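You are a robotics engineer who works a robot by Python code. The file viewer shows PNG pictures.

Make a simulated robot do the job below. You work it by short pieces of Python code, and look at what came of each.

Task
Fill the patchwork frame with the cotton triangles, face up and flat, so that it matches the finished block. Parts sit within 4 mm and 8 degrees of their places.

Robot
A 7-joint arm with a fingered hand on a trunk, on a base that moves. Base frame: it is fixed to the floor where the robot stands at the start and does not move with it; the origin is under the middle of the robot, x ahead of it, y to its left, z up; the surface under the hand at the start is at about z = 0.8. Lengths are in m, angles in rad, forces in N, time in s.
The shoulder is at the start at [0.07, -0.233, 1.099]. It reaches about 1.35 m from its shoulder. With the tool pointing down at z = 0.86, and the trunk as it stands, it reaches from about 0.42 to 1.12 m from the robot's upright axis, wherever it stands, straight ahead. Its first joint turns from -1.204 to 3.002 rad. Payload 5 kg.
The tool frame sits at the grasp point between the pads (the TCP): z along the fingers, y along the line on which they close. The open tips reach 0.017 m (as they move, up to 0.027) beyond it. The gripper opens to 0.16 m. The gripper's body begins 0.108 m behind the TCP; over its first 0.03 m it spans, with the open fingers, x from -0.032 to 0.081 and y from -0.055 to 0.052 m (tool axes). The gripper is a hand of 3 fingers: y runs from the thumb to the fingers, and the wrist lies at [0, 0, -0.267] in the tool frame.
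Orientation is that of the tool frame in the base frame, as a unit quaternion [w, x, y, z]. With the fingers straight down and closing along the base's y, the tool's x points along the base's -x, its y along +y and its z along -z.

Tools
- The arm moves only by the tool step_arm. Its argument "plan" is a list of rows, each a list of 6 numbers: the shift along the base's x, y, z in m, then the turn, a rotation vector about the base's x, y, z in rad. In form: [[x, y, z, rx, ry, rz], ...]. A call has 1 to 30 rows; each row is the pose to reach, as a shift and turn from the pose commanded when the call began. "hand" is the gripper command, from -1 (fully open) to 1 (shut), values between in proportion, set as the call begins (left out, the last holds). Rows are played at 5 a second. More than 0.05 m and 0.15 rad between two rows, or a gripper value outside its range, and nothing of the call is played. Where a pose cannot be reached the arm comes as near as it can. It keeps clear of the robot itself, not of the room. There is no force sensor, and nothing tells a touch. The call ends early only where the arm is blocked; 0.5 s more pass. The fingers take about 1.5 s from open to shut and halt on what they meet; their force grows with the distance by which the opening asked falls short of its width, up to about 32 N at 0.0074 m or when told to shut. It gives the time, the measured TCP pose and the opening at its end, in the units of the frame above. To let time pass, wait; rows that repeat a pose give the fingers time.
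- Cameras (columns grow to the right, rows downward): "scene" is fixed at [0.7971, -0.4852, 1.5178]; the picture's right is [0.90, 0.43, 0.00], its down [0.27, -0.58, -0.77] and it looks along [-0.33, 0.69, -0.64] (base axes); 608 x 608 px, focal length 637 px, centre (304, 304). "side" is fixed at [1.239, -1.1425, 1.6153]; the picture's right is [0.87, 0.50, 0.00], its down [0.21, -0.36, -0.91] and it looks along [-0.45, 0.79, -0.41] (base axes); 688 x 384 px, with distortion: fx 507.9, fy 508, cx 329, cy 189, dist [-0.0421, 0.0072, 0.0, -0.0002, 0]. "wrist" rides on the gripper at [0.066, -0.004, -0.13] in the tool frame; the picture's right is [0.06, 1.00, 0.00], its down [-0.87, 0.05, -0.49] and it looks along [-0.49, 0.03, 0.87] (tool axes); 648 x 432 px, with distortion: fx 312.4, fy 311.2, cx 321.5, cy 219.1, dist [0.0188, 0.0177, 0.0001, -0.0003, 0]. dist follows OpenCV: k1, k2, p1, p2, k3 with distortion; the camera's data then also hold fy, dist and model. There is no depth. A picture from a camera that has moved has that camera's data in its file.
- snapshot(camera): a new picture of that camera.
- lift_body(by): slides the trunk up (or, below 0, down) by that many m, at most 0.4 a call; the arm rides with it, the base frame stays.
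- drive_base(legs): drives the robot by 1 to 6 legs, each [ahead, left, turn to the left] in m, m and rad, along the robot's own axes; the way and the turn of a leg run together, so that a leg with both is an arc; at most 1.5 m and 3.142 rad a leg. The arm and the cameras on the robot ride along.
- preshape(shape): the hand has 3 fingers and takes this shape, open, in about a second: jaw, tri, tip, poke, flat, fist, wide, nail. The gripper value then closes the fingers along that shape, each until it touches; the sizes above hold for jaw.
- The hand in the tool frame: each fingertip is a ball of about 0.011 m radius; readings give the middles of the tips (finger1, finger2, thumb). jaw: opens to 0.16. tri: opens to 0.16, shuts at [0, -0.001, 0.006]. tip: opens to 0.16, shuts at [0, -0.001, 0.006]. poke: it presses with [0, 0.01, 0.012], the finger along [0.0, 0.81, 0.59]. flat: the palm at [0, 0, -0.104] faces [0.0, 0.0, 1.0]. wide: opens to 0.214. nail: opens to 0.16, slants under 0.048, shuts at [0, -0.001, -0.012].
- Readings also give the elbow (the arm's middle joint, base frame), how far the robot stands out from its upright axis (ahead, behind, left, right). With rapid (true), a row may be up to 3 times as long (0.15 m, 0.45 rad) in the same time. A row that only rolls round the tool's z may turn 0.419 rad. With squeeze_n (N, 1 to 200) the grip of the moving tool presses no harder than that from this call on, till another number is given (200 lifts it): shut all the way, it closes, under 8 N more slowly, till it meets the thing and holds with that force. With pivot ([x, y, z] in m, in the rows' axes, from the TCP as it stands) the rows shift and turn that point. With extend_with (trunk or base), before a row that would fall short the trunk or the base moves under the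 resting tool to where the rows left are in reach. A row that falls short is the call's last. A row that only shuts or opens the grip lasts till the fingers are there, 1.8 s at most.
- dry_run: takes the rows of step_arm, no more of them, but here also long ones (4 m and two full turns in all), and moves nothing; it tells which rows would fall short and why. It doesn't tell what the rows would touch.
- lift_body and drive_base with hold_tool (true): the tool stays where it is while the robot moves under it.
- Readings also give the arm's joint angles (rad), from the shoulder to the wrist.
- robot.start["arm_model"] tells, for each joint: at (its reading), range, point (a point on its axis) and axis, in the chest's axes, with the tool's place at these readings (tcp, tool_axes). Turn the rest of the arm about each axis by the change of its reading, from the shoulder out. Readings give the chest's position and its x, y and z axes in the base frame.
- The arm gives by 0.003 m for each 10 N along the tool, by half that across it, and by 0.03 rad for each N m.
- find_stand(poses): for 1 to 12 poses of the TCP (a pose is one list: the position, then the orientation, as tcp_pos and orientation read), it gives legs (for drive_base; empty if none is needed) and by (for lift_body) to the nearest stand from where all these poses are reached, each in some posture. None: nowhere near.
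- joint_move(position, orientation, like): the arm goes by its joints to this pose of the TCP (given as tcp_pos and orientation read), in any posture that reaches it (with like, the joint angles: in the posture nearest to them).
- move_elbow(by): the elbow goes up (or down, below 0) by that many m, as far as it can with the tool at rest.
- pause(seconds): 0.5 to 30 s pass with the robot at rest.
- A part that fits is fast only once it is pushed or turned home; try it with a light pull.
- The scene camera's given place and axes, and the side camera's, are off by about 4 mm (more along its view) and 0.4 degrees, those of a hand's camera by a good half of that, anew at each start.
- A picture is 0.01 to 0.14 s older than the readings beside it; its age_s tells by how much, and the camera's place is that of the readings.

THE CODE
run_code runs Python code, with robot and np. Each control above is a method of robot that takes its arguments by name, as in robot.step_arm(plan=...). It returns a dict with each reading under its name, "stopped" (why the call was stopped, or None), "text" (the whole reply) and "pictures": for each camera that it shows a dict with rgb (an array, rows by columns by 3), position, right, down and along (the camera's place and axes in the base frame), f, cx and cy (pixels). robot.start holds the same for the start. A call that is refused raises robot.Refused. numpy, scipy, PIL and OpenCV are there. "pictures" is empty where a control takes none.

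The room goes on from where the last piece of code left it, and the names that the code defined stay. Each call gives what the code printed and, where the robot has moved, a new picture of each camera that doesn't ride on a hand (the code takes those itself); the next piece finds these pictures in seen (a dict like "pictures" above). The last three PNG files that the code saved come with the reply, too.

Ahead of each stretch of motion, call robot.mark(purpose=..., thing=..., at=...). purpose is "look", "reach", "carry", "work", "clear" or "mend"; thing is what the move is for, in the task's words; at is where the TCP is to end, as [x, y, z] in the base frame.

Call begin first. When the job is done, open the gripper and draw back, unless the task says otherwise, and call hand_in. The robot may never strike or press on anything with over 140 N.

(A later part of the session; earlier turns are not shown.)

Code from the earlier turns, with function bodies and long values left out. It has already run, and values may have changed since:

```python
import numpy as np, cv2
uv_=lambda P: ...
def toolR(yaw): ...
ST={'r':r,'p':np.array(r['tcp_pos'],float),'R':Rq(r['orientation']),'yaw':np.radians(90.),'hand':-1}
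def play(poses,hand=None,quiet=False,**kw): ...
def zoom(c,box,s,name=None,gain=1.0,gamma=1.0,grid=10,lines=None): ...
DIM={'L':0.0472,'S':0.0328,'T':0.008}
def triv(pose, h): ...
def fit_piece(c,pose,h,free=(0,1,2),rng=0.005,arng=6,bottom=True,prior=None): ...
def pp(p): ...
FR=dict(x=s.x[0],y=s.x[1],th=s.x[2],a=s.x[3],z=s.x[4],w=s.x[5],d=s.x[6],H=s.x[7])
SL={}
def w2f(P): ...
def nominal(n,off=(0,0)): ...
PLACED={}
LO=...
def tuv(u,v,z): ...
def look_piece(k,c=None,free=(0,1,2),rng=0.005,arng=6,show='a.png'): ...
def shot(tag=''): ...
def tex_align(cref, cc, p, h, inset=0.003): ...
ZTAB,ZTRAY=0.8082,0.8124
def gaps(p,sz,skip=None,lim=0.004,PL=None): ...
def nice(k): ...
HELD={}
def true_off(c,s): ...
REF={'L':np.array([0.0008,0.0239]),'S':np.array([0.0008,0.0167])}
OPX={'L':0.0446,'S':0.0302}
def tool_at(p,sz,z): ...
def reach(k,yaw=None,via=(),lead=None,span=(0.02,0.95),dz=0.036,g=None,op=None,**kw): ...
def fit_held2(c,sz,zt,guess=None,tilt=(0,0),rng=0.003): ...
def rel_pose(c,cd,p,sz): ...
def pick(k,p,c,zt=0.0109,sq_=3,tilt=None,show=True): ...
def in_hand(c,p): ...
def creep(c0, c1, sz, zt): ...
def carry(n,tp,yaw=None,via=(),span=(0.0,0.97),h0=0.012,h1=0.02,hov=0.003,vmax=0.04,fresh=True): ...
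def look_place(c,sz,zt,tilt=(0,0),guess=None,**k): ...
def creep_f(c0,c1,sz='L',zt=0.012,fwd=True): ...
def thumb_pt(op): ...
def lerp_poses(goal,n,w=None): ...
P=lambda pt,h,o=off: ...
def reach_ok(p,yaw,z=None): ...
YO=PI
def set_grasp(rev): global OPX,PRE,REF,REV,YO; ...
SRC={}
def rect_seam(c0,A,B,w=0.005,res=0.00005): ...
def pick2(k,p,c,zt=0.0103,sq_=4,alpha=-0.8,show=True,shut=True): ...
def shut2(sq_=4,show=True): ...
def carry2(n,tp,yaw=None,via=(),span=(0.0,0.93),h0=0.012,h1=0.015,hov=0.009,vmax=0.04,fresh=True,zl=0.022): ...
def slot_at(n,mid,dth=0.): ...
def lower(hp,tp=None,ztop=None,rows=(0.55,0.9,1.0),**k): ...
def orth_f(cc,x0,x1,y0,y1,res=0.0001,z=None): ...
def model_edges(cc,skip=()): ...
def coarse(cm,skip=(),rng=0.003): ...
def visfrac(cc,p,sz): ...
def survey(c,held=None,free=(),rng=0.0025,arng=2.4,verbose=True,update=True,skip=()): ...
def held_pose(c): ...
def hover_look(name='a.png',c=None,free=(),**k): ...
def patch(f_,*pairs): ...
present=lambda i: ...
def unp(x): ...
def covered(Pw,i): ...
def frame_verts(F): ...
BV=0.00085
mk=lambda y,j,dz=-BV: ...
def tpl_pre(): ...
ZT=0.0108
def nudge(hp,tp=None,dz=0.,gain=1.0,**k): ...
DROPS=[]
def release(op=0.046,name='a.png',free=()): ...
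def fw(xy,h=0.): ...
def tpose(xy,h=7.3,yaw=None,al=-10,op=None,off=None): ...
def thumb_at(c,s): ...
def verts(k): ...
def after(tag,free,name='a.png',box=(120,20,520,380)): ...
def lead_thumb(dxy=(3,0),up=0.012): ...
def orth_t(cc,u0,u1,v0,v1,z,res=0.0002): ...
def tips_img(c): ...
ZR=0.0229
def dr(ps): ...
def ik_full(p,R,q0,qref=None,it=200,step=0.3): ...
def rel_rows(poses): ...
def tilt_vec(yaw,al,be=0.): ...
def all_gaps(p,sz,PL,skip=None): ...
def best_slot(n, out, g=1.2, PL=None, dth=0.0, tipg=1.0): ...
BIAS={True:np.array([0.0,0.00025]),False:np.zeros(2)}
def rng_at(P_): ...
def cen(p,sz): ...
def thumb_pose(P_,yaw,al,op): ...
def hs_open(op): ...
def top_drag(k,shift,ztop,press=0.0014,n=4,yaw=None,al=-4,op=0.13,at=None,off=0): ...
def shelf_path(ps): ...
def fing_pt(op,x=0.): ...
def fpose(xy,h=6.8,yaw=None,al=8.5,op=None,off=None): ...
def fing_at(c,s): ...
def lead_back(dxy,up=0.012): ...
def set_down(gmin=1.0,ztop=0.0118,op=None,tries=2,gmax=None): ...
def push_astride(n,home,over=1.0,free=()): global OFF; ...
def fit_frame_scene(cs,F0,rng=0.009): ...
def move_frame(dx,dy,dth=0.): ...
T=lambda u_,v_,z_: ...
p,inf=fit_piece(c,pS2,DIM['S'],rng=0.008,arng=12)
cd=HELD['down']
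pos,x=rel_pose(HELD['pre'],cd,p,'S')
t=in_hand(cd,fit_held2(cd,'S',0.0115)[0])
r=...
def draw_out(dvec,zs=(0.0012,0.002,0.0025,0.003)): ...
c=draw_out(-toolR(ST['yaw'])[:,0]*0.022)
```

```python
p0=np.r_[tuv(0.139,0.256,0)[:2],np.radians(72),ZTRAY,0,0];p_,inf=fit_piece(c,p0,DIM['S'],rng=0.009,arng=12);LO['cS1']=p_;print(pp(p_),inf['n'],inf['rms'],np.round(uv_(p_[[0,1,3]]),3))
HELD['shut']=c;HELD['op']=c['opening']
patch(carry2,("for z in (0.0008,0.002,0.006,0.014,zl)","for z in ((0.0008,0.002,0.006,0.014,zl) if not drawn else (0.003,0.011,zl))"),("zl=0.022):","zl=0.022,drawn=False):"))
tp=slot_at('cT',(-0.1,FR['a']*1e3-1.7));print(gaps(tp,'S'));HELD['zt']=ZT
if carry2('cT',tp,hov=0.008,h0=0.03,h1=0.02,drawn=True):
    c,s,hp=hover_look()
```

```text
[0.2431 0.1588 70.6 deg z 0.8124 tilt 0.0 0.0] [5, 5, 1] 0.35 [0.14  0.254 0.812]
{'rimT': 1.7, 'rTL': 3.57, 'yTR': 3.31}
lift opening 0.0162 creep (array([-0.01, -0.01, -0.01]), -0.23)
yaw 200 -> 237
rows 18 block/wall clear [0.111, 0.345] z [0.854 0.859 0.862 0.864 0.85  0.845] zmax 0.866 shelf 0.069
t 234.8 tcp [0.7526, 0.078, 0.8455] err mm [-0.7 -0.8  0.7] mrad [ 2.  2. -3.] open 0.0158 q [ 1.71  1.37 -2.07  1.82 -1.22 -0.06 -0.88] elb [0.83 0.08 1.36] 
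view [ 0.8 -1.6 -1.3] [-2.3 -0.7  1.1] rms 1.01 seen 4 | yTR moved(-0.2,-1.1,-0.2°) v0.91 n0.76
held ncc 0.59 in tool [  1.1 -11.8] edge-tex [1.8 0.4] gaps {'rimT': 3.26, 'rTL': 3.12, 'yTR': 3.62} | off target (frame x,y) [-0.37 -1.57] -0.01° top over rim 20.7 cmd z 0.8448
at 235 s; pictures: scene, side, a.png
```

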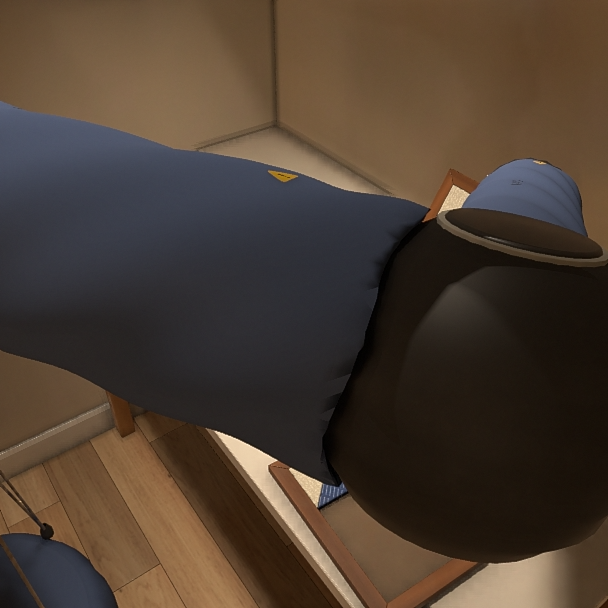

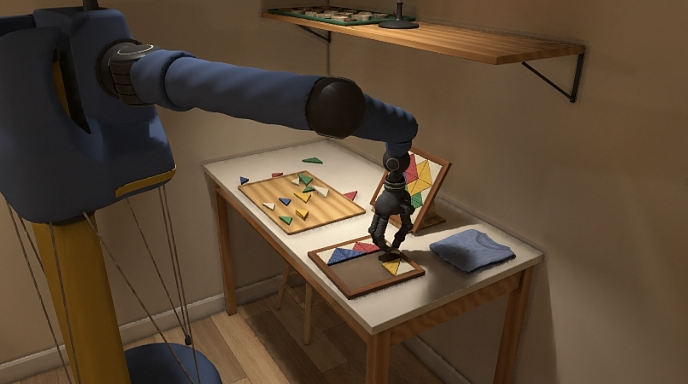

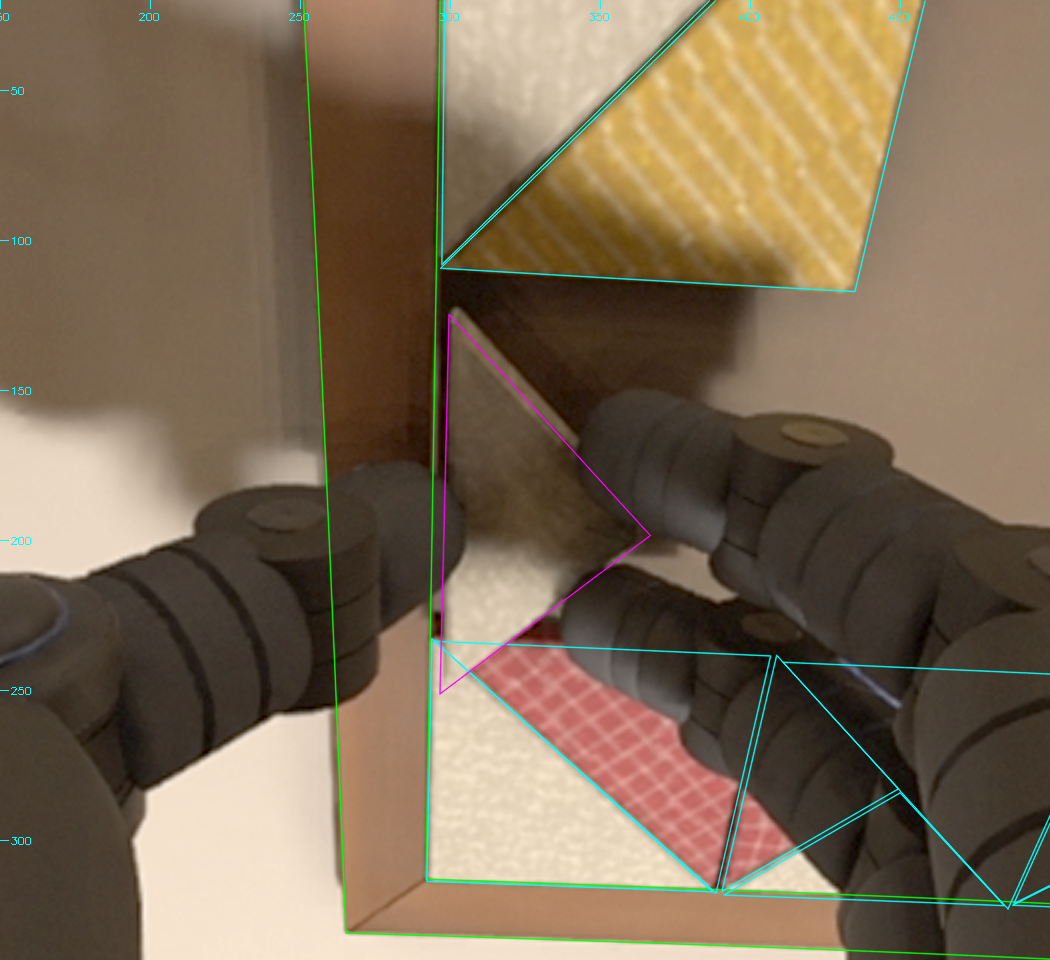

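```python
s=survey(c,(held_pose(c)[0],'S'),free=('yTR','cTR'))
HELD['tp']=slot_at('cT',(-0.1,FR['a']*1e3-1.4))
c,s=set_down(gmin=0.7,ztop=0.0115,op=0.036)
```

```text
view [ 0.2 -1.3 -1.3] [-0.7 -0.4  2.1] rms 0.64 seen 4 | *cTR moved(-0.3,-0.3,-0.2°) v0.37 n0.85; *yTR moved(-0.5,-0.8,-0.2°) v0.91 n0.76
   yTR off nominal [0.3 0.4] 0.0° {'rimR': 2.05, 'rimT': 2.01, 'cTR': 0.27}
   cTR off nominal [ 0.4 -0.3] 0.3° {'rimR': 0.01, 'rimT': 0.8, 'yTR': 0.27}
opening 0.0158 t 235.8
view [-0.3 -0.6  1.1] [-1.8 -4.1  2.6] rms 0.53 seen 4 | 
held ncc 0.61 in tool [  1.1 -11.8] edge-tex [1.6 0.8] gaps {'rimT': 1.09, 'cTL': 3.62, 'rTL': 3.08, 'yTR': 3.42} | off target (frame x,y) [-0.44  0.2 ] 0.18° top over rim 10.7 cmd z 0.8356
view [-0.3 -0.4  1.1] [-1.7 -3.7  2.5] rms 0.54 seen 5 | *cT moved(-0.6,-0.1,-0.2°) v1.00 n0.54
   cT off nominal [-1.1 -0.8] -0.0° {'rimT': 1.29, 'cTL': 3.18, 'rTL': 2.5, 'yTR': 3.92}
opening 0.0341 t 236.9 landed - aimed (tool x,y) [-0.56  0.1 ] -0.18° ncc 0.54 | 6dof ncc 0.54 corner heights [ 0.3  0.1 -0.2]
  same camera: [-0.52  0.2 ] [[-1.1, 69.8], [32.9, 103.8], [-35.1, 103.8]] off [-2.1 -1.5  0.1]
at 237 s; pictures: scene, side, a.png
```

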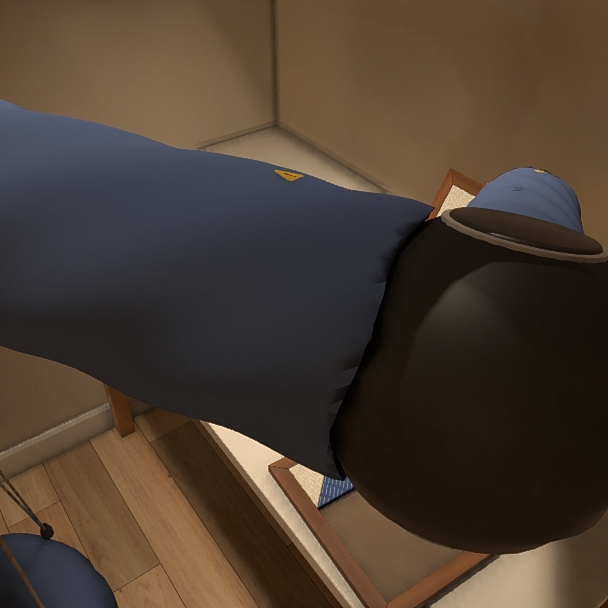

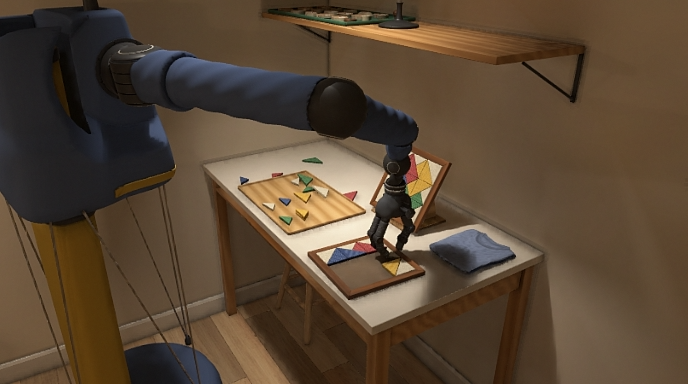

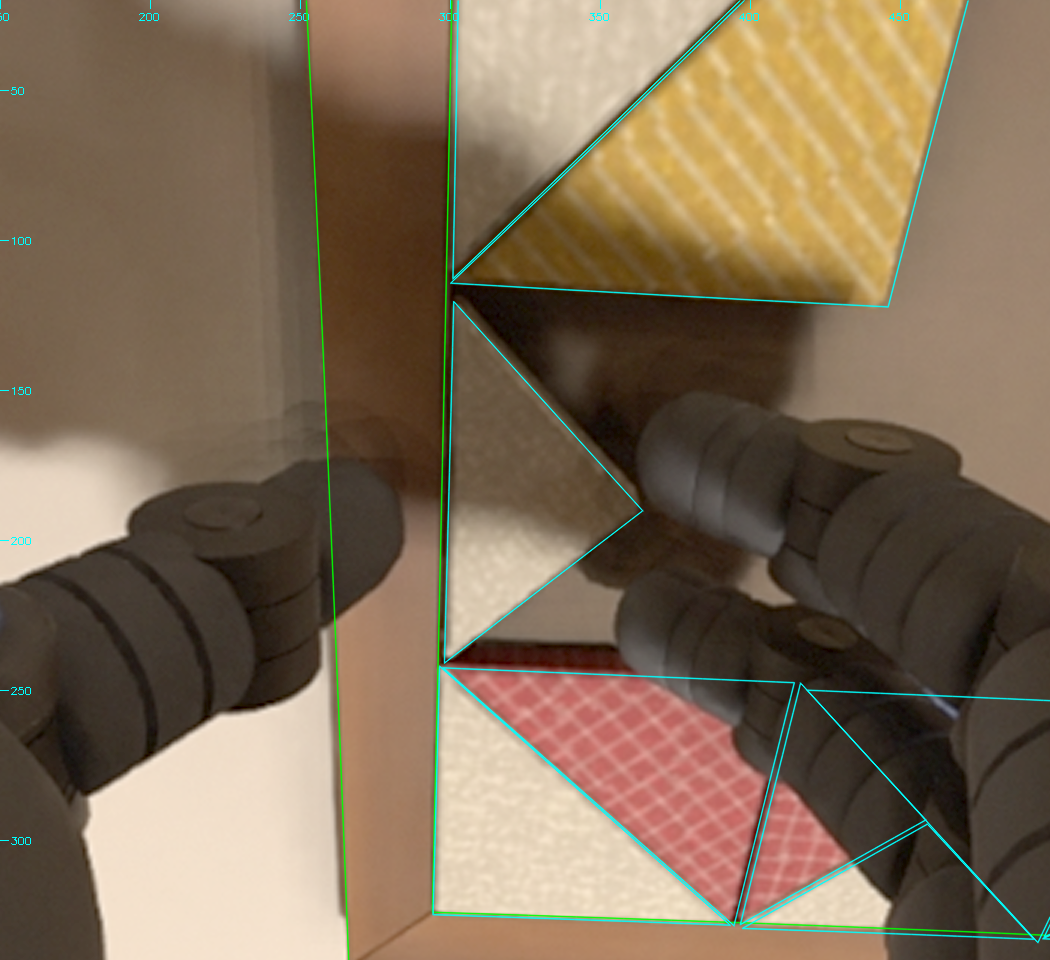

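```python
BIAS[True][0]=-0.0003;BIAS[False]=np.array([-0.0003,-0.0002])
patch(fpose,("al=8.5","al=9.2"))
c,s=push_astride('cT',(-0.2,71.1),over=0.6)
```

```text
view [-1.1 -0.4 -0.6] [-0.4  0.9  0.3] rms 0.46 seen 5 | *cT moved(-0.4,1.2,-0.1°) v0.84 n0.59
   cT off nominal [-1.5  0.4] -0.1° {'rimT': 0.03, 'cTL': 2.68, 'rTL': 2.58}
thumb [ -1.  131.3  16.2] fingers [-1.3 74.3  5.9] off [-3.3 -1.5 -0.9] [[14.9, 29.2, 7.0], [-15.3, 29.4, 6.9], [0.3, -30.2, 4.8]] t 238.1
   cT [[-1.5, 71.0], [32.5, 104.9], [-35.5, 105.1]]
at 238 s; pictures: scene, side, a.png
```

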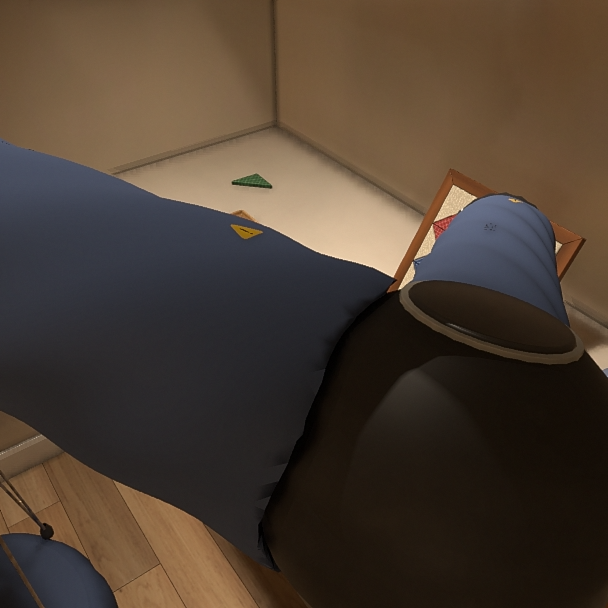

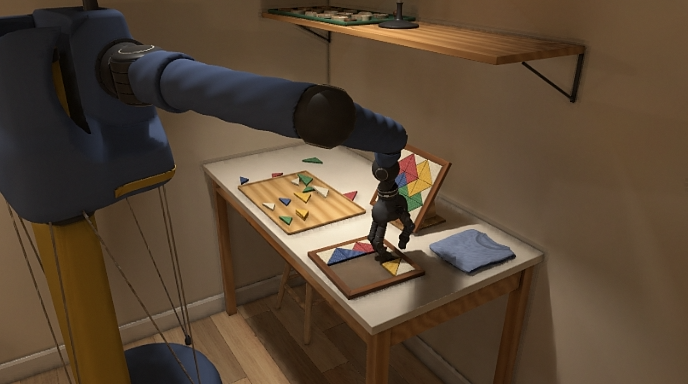

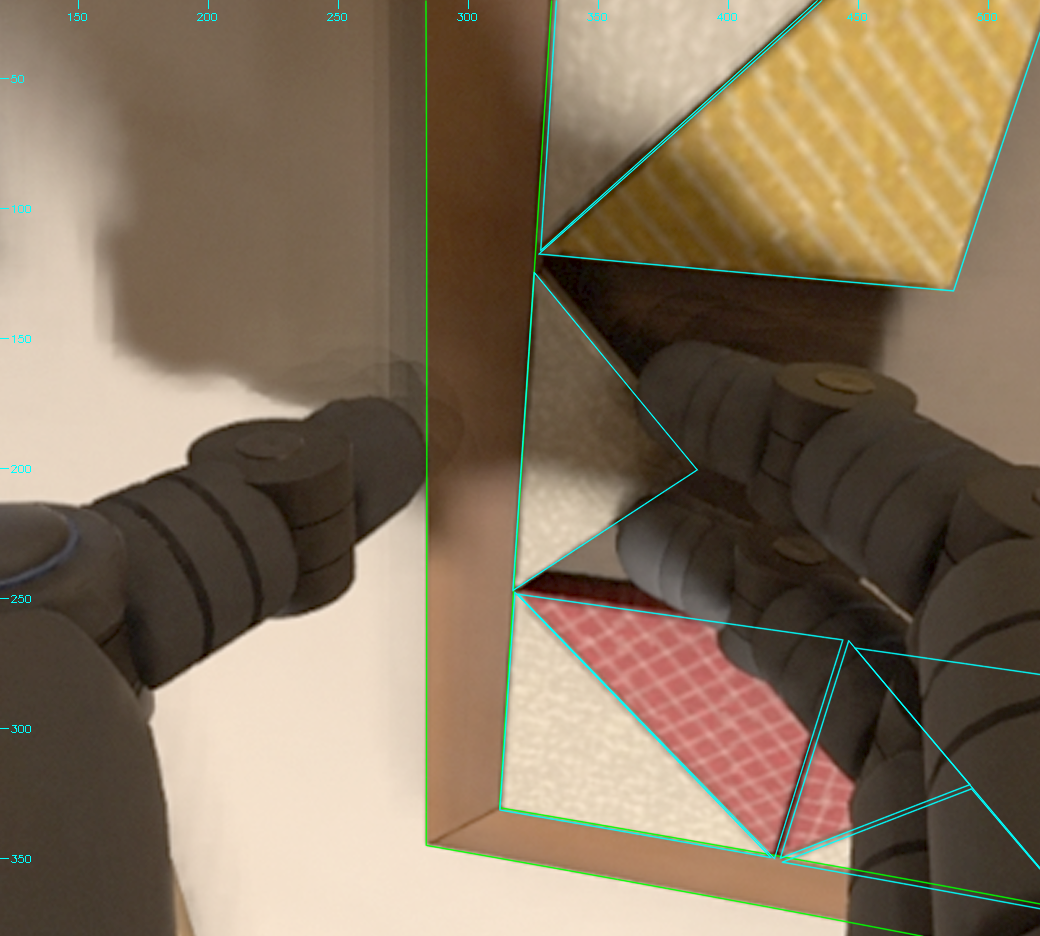

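```python
move_frame(0.0003,0.0008)
set_grasp(True);print(pp(LO['yS1']),pp(LO['yS2']));LO['yS1'][3]=ZTRAY+0.009
ok=reach('yS1',lead=lead_back((0,-3)),h0=0.025,h1=0.012,dz=0.034)
if ok:
    p,c=look_piece('yS1',rng=0.005,arng=6)
    print(pp(fit_piece(c,p,DIM['S'],free=(0,1,2,3),prior=[.004,.004,.1,.01,.1,.1],rng=0)[0]))
```

```text
[0.3816 0.1549 59.0 deg z 0.8204 tilt 0.0 0.0] [0.3815 0.1558 59.1 deg z 0.8124 tilt 0.0 0.0]
yaw 237 -> 239
rows 14 block/wall clear [0.1, 0.345] z [0.834 0.843 0.851 0.864 0.859 0.855] zmax 0.864 shelf 0.154
t 241.2 tcp [0.3901, 0.1682, 0.856] err mm [ 0.7 -1.3  0.6] mrad [-3. -3. -6.] open 0.0353 q [ 1.62  0.88 -2.    2.21 -1.23 -0.21 -0.05] elb [0.66 0.3  1.37] 
shelf 0.153
yS1 [0.3816 0.1549 59.0 deg z 0.8214 tilt 0.0 0.0] -> [0.3827 0.1545 58.2 deg z 0.8214 tilt 0.0 0.0] [4, 8, 5] 0.56 [0.06, 0.12, 0.13]
[0.3821 0.1547 58.1 deg z 0.8193 tilt 0.0 0.0]
at 241 s; pictures: scene, side, a.png
```

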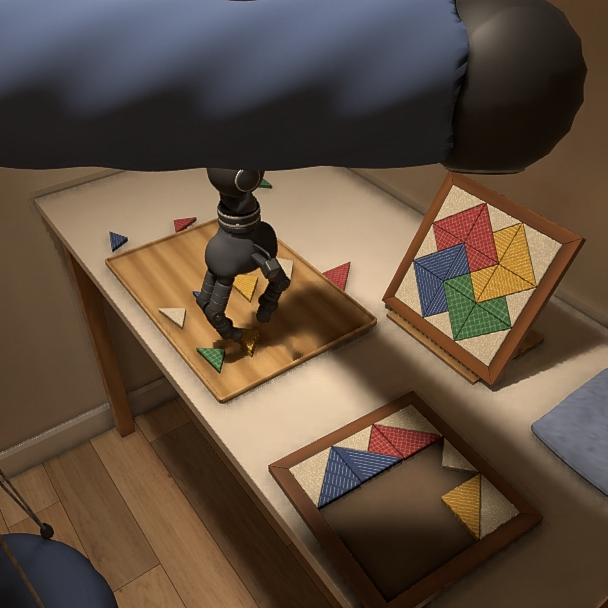

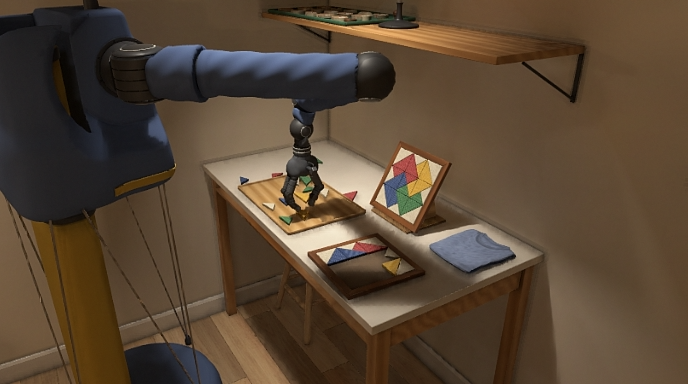

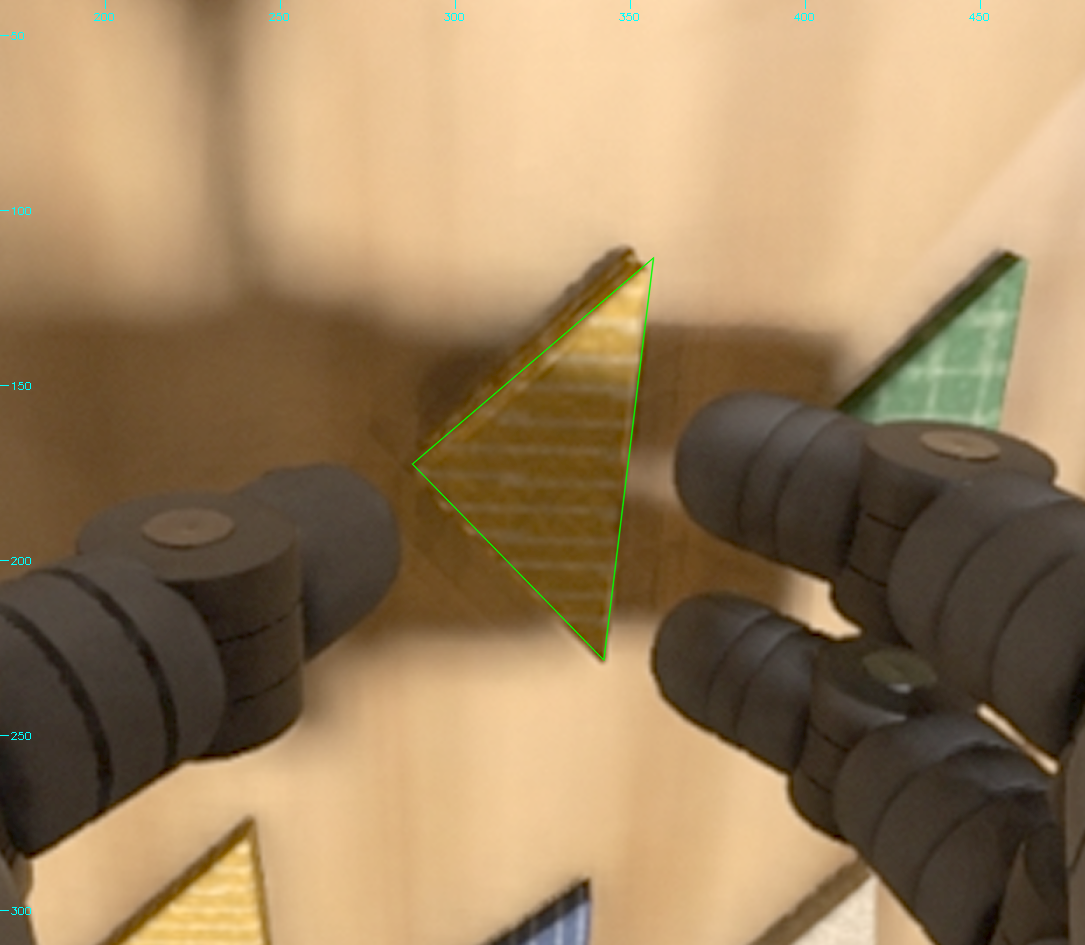

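```python
import inspect
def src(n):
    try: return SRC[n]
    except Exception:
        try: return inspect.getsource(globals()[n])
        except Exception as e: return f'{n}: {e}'
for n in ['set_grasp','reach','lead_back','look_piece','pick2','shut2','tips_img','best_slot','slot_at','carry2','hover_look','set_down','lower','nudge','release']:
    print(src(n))
```

```text
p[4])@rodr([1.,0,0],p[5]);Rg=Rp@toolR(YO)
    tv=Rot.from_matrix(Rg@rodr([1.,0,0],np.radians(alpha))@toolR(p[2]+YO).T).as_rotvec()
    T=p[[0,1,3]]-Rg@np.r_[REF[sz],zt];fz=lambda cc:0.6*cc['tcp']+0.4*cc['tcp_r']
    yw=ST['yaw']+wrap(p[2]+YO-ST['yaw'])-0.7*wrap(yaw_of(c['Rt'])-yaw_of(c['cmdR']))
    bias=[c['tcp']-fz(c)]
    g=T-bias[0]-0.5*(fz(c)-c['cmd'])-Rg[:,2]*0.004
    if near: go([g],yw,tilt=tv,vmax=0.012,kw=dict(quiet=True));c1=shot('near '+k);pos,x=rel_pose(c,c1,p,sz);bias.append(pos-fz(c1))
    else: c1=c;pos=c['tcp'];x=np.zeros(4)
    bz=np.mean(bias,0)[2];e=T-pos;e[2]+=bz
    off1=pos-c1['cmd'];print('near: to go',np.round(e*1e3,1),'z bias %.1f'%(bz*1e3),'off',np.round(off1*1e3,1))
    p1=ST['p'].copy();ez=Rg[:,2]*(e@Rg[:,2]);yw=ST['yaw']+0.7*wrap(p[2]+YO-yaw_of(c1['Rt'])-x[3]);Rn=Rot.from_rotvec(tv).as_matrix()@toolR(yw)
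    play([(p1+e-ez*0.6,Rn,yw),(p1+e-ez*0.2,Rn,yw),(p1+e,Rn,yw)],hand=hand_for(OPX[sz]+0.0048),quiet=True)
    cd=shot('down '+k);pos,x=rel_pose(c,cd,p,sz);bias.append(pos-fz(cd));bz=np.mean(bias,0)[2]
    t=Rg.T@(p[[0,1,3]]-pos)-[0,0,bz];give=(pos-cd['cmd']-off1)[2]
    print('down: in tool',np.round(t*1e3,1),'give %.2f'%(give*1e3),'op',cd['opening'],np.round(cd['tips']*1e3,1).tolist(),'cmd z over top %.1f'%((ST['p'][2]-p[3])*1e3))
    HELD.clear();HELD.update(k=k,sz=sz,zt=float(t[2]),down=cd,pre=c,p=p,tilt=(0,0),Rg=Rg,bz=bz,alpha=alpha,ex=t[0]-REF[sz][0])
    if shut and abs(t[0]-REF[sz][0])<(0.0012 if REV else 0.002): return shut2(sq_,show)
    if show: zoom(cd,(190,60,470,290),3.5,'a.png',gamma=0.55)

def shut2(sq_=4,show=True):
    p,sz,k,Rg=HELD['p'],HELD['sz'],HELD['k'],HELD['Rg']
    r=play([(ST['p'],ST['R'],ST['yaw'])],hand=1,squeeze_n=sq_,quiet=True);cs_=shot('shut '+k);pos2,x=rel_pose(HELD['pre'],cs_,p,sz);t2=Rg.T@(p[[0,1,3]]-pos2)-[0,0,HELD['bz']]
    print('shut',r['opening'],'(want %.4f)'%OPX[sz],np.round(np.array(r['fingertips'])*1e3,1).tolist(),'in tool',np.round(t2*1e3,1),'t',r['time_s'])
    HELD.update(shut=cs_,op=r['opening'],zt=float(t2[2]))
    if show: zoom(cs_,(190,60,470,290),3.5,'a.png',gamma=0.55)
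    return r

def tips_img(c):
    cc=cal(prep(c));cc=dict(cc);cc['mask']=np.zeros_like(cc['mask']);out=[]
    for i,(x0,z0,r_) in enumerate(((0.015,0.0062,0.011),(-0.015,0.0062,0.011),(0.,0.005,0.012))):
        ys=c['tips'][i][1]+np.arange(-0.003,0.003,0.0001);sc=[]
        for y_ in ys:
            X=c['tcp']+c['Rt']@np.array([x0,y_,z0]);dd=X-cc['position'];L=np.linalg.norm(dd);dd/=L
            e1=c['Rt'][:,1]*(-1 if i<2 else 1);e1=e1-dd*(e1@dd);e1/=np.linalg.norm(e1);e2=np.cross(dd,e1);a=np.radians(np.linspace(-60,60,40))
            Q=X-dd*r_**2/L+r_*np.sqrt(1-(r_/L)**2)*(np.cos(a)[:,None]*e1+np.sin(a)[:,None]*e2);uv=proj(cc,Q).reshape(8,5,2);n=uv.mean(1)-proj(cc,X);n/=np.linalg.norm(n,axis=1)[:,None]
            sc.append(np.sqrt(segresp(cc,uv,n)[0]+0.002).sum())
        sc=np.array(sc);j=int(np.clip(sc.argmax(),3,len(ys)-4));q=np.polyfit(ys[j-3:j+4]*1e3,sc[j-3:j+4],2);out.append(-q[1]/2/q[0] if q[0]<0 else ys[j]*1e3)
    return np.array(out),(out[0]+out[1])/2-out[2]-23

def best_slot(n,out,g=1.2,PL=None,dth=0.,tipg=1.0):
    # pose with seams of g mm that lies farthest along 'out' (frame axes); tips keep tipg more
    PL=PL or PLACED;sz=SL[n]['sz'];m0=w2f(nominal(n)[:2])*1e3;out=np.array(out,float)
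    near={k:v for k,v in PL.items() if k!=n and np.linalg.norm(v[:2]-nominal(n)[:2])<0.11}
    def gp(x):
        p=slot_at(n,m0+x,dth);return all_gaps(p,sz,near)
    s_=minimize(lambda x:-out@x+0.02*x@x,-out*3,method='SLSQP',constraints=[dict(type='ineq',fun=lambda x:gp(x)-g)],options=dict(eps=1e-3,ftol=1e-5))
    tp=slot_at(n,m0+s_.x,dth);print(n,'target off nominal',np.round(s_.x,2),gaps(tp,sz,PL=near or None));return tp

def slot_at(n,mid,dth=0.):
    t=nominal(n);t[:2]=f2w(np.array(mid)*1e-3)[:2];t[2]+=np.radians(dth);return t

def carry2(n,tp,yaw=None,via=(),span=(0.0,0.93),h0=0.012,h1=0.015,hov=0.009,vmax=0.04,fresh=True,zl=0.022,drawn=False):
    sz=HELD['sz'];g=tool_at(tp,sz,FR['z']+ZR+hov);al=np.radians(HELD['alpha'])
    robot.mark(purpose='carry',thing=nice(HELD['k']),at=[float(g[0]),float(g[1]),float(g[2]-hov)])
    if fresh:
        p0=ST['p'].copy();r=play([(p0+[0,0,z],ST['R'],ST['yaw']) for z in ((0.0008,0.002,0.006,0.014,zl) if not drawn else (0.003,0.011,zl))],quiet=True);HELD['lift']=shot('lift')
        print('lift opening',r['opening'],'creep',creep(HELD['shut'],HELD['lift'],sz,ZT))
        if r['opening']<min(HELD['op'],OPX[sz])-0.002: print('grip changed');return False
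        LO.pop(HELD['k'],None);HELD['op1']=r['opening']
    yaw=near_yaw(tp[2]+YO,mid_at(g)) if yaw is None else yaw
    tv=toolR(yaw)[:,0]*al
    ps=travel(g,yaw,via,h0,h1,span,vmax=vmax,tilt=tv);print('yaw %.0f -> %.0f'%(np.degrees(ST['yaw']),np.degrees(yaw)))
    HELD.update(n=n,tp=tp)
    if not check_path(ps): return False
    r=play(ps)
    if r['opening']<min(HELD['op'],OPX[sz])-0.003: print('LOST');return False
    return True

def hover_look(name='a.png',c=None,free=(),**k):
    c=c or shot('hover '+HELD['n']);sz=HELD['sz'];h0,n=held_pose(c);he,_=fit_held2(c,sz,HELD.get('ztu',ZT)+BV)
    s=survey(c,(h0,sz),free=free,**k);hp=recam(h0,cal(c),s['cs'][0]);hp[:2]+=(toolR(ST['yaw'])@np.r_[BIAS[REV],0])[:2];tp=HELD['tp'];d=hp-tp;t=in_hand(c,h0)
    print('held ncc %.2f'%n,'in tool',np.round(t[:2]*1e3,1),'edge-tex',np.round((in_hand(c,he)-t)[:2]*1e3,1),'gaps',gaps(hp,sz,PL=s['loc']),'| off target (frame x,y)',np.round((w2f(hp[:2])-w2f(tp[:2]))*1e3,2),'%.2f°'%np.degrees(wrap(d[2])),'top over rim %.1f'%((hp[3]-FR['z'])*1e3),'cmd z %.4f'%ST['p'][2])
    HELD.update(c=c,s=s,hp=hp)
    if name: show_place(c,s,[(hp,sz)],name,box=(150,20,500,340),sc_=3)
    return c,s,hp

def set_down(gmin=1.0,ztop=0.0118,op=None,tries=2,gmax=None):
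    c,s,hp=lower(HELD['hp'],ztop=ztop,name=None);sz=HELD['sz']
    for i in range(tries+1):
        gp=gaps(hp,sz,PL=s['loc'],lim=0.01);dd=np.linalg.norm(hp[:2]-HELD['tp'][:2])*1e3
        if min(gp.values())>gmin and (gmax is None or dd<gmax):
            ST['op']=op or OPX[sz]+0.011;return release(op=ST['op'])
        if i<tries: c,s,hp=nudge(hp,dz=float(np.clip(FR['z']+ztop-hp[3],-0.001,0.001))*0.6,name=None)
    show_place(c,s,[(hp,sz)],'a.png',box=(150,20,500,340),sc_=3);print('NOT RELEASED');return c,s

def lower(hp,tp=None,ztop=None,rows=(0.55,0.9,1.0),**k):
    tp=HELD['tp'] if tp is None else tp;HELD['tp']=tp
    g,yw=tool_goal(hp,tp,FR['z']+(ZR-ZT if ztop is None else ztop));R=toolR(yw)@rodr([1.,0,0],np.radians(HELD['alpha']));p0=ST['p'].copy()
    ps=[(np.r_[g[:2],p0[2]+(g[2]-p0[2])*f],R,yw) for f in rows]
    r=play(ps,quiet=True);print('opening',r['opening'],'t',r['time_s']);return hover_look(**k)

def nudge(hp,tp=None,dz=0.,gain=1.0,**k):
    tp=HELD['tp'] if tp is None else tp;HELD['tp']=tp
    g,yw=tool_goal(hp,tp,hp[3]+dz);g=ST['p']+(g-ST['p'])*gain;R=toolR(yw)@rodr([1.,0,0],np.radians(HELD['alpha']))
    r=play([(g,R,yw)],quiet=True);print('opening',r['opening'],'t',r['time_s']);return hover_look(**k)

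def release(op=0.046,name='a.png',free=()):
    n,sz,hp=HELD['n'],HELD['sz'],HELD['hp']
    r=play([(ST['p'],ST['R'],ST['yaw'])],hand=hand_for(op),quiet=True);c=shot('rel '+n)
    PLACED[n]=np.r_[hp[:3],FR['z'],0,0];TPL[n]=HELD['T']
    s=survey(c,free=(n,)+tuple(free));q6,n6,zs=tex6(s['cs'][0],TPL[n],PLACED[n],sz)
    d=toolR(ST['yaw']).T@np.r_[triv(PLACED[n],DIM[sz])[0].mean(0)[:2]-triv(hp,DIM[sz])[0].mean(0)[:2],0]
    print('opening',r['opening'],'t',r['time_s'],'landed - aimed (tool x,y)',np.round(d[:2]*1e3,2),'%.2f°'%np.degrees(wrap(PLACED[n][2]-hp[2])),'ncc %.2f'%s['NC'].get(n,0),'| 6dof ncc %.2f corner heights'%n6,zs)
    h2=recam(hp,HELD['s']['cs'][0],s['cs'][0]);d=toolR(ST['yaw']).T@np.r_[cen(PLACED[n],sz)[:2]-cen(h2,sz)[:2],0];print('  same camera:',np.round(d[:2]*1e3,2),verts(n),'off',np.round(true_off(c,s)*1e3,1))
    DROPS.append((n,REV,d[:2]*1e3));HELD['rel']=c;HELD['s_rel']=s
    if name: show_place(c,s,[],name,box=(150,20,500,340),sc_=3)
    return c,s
at 241 s; pictures: none, as the robot has not moved
```

```python
np.set_printoptions(suppress=True,linewidth=200)
for k,v in LO.items():
    print(k,np.round(v,4),'uv',np.round(uv_(v[:2]),4),'uvyaw %.1f'%(np.degrees(v[2])+28))
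print(FR)
for n in SL: print(n,SL[n], np.round(w2f(nominal(n)[:2])*1e3,1), 'yaw %.1f'%np.degrees(nominal(n)[2]), verts(n) if n in PLACED else '')
print(ST, REV, YO, REF, OPX, ZT, ZR, BV, BIAS, DIM)
print(np.round(p,4))
print(DROPS)
```

```text
Traceback (most recent call last):
  File "code159", line 3, in <module>
    print(k,np.round(v,4),'uv',np.round(uv_(v[:2]),4),'uvyaw %.1f'%(np.degrees(v[2])+28))
                                        ~~~^^^^^^^
  File "code4", line 4, in <lambda>
    uv_=lambda P:np.array([np.dot(P,U),np.dot(P,V),P[2]])
                           ~~~~~~^^^^^
ValueError: shapes (2,) and (3,) not aligned: 2 (dim 0) != 3 (dim 0)
at 241 s; pictures: none, as the robot has not moved
```

```python
for k,v in LO.items():
    print(k,np.round(v,4),'uv',np.round(uv_(v[[0,1,3]]),4),'uvyaw %.1f'%(np.degrees(v[2])+28))
print(FR)
for n in SL: print(n,SL[n]['sz'], np.round(w2f(triv(nominal(n),DIM[SL[n]['sz']])[0])*1e3,1).tolist(), 'yaw %.1f'%np.degrees(nominal(n)[2]), verts(n) if n in PLACED else '')
print({k:v for k,v in ST.items() if k!='r'}, REV, YO, REF, OPX, ZT, ZR, BV, BIAS, DIM)
print(np.round(p,4))
print(DROPS)
from PIL import Image
sc=robot.snapshot(camera='scene')['pictures']['scene'];Image.fromarray(sc['rgb']).resize((1216,1216),Image.BICUBIC).save('b.png')
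Image.fromarray(c['rgb']).resize((1296,864),Image.BICUBIC).save('a.png')
```

```text
rS2 [0.1043 0.4184 3.0544 0.8082 0.     0.    ] uv [-0.1043  0.4184  0.8082] uvyaw 203.0
bS2 [-0.0007  0.3065  0.7434  0.8082  0.      0.    ] uv [-0.1445  0.2703  0.8082] uvyaw 70.6
gL2 [0.144  0.6233 1.807  0.8082 0.     0.    ] uv [-0.1655  0.618   0.8082] uvyaw 131.5
gL1 [0.2214 0.4189 0.9169 0.8124 0.     0.    ] uv [-0.0012  0.4738  0.8124] uvyaw 80.5
cL2 [0.3406 0.3479 1.1278 0.8174 0.     0.    ] uv [0.1374 0.4671 0.8174] uvyaw 92.6
yL1 [0.3014 0.281  1.0725 0.8124 0.     0.    ] uv [0.1342 0.3896 0.8124] uvyaw 89.4
bS1 [0.2678 0.2164 1.1185 0.8124 0.     0.    ] uv [0.1349 0.3168 0.8124] uvyaw 92.1
cS1 [0.2431 0.1588 1.2323 0.8124 0.     0.    ] uv [0.1401 0.2543 0.8124] uvyaw 98.6
cS4 [ 0.2146  0.4034 -2.6535  0.8124  0.      0.    ] uv [0.0001 0.4569 0.8124] uvyaw -124.0
gS2 [0.3026 0.3569 2.5853 0.8124 0.     0.    ] uv [0.0996 0.4572 0.8124] uvyaw 176.1
gS1 [0.3524 0.1013 1.1293 0.8124 0.     0.    ] uv [0.2636 0.2549 0.8124] uvyaw 92.7
yS1 [0.3816 0.1549 1.0297 0.8214 0.     0.    ] uv [0.2642 0.3159 0.8214] uvyaw 87.0
yS2 [0.3815 0.1558 1.0315 0.8124 0.     0.    ] uv [0.2637 0.3167 0.8124] uvyaw 87.1
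rL3 [ 0.4687  0.4016 -2.8871  0.8082  0.      0.    ] uv [0.2253 0.5746 0.8082] uvyaw -137.4
{'x': np.float64(0.7047867567084188), 'y': np.float64(0.00159683793044073), 'th': np.float64(-0.5692822385161316), 'a': 0.10512294468436795, 'z': 0.8139186387026411, 'w': 0.01955647284604698, 'd': 0.0072, 'H': 0.012, 'dz': 0.0014363145268263544}
cTL L [[-104.5, 104.5], [-104.5, 36.1], [-36.1, 104.5]] yaw 102.4 [[-104.3, 104.8], [-104.5, 36.4], [-35.9, 104.7]]
cTR L [[104.5, 104.5], [36.1, 104.5], [104.5, 36.1]] yaw 12.4 [[104.8, 104.4], [36.3, 104.0], [105.1, 35.9]]
cBR L [[104.5, -104.5], [104.5, -36.1], [36.1, -104.5]] yaw -77.6 
cBL L [[-104.5, -104.5], [-36.1, -104.5], [-104.5, -36.1]] yaw -167.6 [[-104.5, -105.0], [-36.0, -104.7], [-104.7, -36.5]]
rTL L [[-35.5, 35.5], [-35.5, 103.9], [-103.9, 35.5]] yaw -77.6 [[-36.2, 35.6], [-36.3, 104.0], [-104.7, 35.5]]
yTR L [[35.5, 35.5], [103.9, 35.5], [35.5, 103.9]] yaw -167.6 [[35.8, 35.9], [104.2, 36.0], [35.7, 104.3]]
gBR L [[35.5, -35.5], [35.5, -103.9], [103.9, -35.5]] yaw 102.4 
bBL L [[-35.5, -35.5], [-103.9, -35.5], [-35.5, -103.9]] yaw 12.4 [[-35.7, -36.4], [-104.2, -36.7], [-35.5, -104.9]]
rT L [[-34.5, 35.5], [33.9, 35.5], [-34.5, 103.9]] yaw -167.6 
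yR L [[35.5, 34.5], [35.5, -33.9], [103.9, 34.5]] yaw 102.4 
gB L [[34.5, -35.5], [-33.9, -35.5], [34.5, -103.9]] yaw 12.4 
bL L [[-35.5, -34.5], [-35.5, 33.9], [-103.9, -34.5]] yaw -77.6 [[-37.6, -35.7], [-37.7, 32.7], [-106.1, -35.8]]
cT S [[-0.0, 70.6], [34.0, 104.6], [-34.0, 104.6]] yaw -122.6 [[-1.5, 71.0], [32.5, 104.9], [-35.5, 105.1]]
cR S [[70.6, 0.0], [104.6, -34.0], [104.6, 34.0]] yaw 147.4 
cB S [[0.0, -70.6], [-34.0, -104.6], [34.0, -104.6]] yaw 57.4 
cLf S [[-70.6, -0.0], [-104.6, 34.0], [-104.6, -34.0]] yaw -32.6 [[-71.2, -0.4], [-105.3, 33.4], [-105.0, -34.6]]
yT S [[0.6, 70.0], [34.6, 36.0], [34.6, 104.0]] yaw 147.4 
gR S [[70.0, -0.6], [36.0, -34.6], [104.0, -34.6]] yaw 57.4 
bB S [[-0.6, -70.0], [-34.6, -36.0], [-34.6, -104.0]] yaw -32.6 
rLf S [[-70.0, 0.6], [-36.0, 34.6], [-104.0, 34.6]] yaw -122.6 [[-70.0, 0.3], [-36.1, 34.4], [-104.1, 34.1]]
rC S [[-0.0, 0.6], [34.0, 34.6], [-34.0, 34.6]] yaw -122.6 
yC S [[0.6, 0.0], [34.6, -34.0], [34.6, 34.0]] yaw 147.4 
gC S [[0.0, -0.6], [-34.0, -34.6], [34.0, -34.6]] yaw 57.4 
bC S [[-0.6, -0.0], [-34.6, 34.0], [-34.6, -34.0]] yaw -32.6 
{'p': array([0.3894, 0.1695, 0.8554]), 'R': array([[ 0.8571, -0.5151,  0.    ],
       [-0.5151, -0.8571,  0.    ],
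       [ 0.    ,  0.    , -1.    ]]), 'yaw': np.float64(4.171298473362257), 'hand': 0.54125, 'zt': np.float64(0.012345736270372054), 'op': 0.036} True 3.141592653589793 {'L': array([0.0008, 0.0237]), 'S': array([0.0008, 0.0165])} {'L': 0.0431, 'S': 0.0287} 0.0108 0.0229 0.00085 {True: array([-0.0003,  0.0003]), False: array([-0.0003, -0.0002])} {'L': 0.0484, 'S': 0.034, 'T': 0.008}
[0.3827 0.1545 1.0156 0.8214 0.     0.    ]
[('cLf', True, array([0.1914, 0.155 ])), ('rLf', True, array([-0.2896,  0.4346])), ('bL', True, array([0.2194, 0.0947])), ('cTR', True, array([-1.3389, -0.527 ])), ('yTR', False, array([-0.4019, -0.5036])), ('cT', False, array([-0.5234,  0.2026]))]
at 241 s; pictures: b.png, a.png
```

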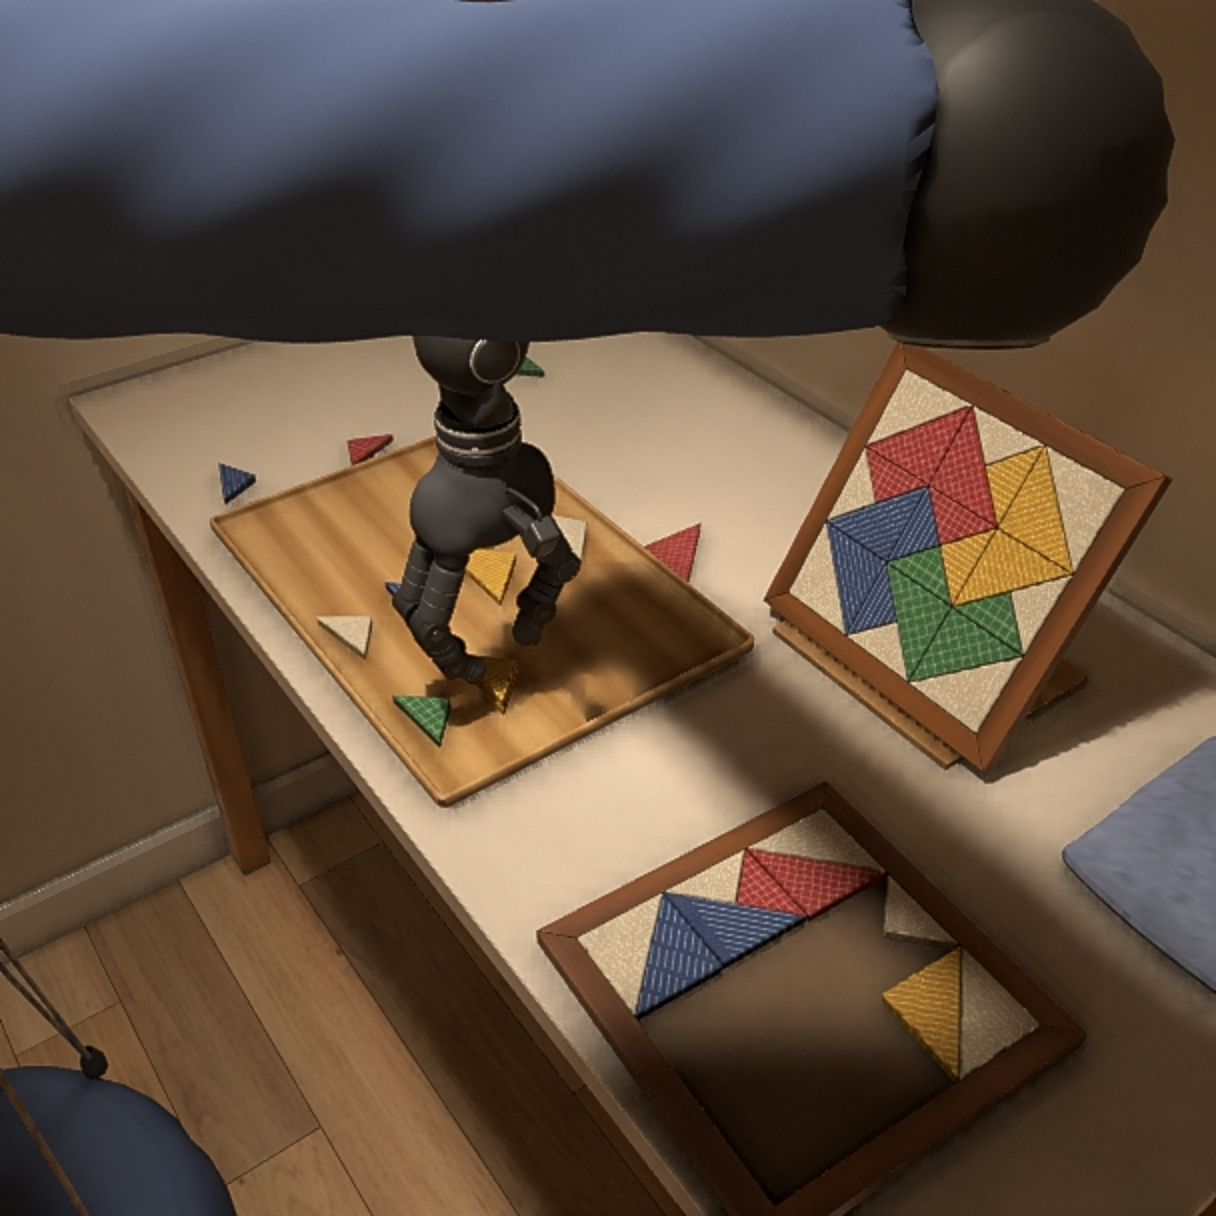

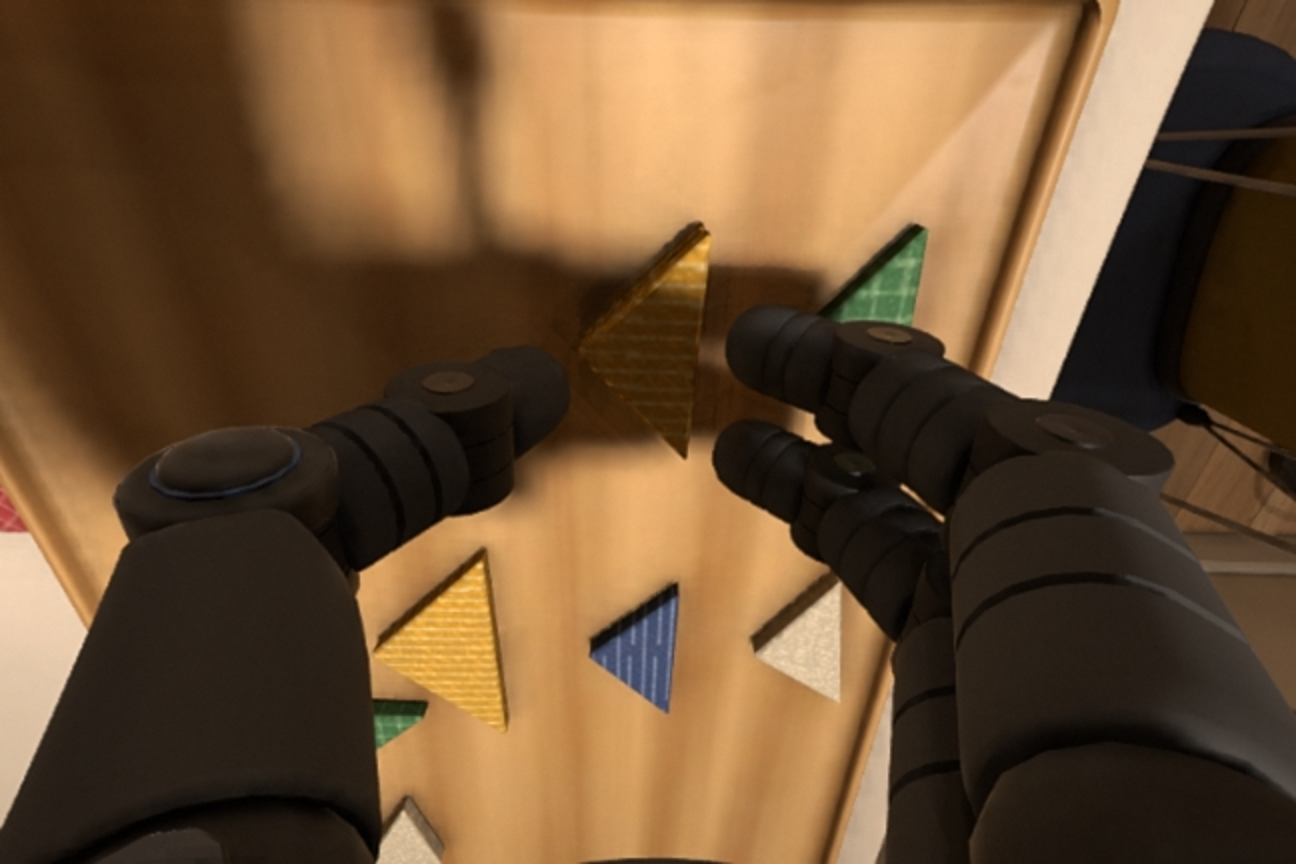

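```python
p[3]=0.8210
p,inf=fit_piece(c,p,DIM['S'],free=(0,1,2),rng=0.002,arng=3);print(pp(p),inf['rms'])
r=pick2('yS1',p,c,zt=0.0104)
print(tips_img(HELD['shut']) if 'shut' in HELD else None)
```

```text
[0.3826 0.1544 57.9 deg z 0.8210 tilt 0.0 0.0] 0.52
near: to go [ 0.3  0.4 -4. ] z bias -0.3 off [-1.6 -0.8  0. ]
down: in tool [ 0.8 16.8  9.9] give -0.53 op 0.0324 [[14.9, 26.6, 6.8], [-14.9, 27.2, 6.0], [0.8, -28.7, 4.3]] cmd z over top 10.0
shut 0.028 (want 0.0287) [[14.8, 24.8, 6.9], [-14.8, 24.0, 7.5], [0.3, -27.3, 6.0]] in tool [ 0.8 16.5  9.7] t 244.1
(array([ 24.7448,  26.6572, -27.2895]), np.float64(29.990506172662876))
at 244 s; pictures: scene, side, a.png
```

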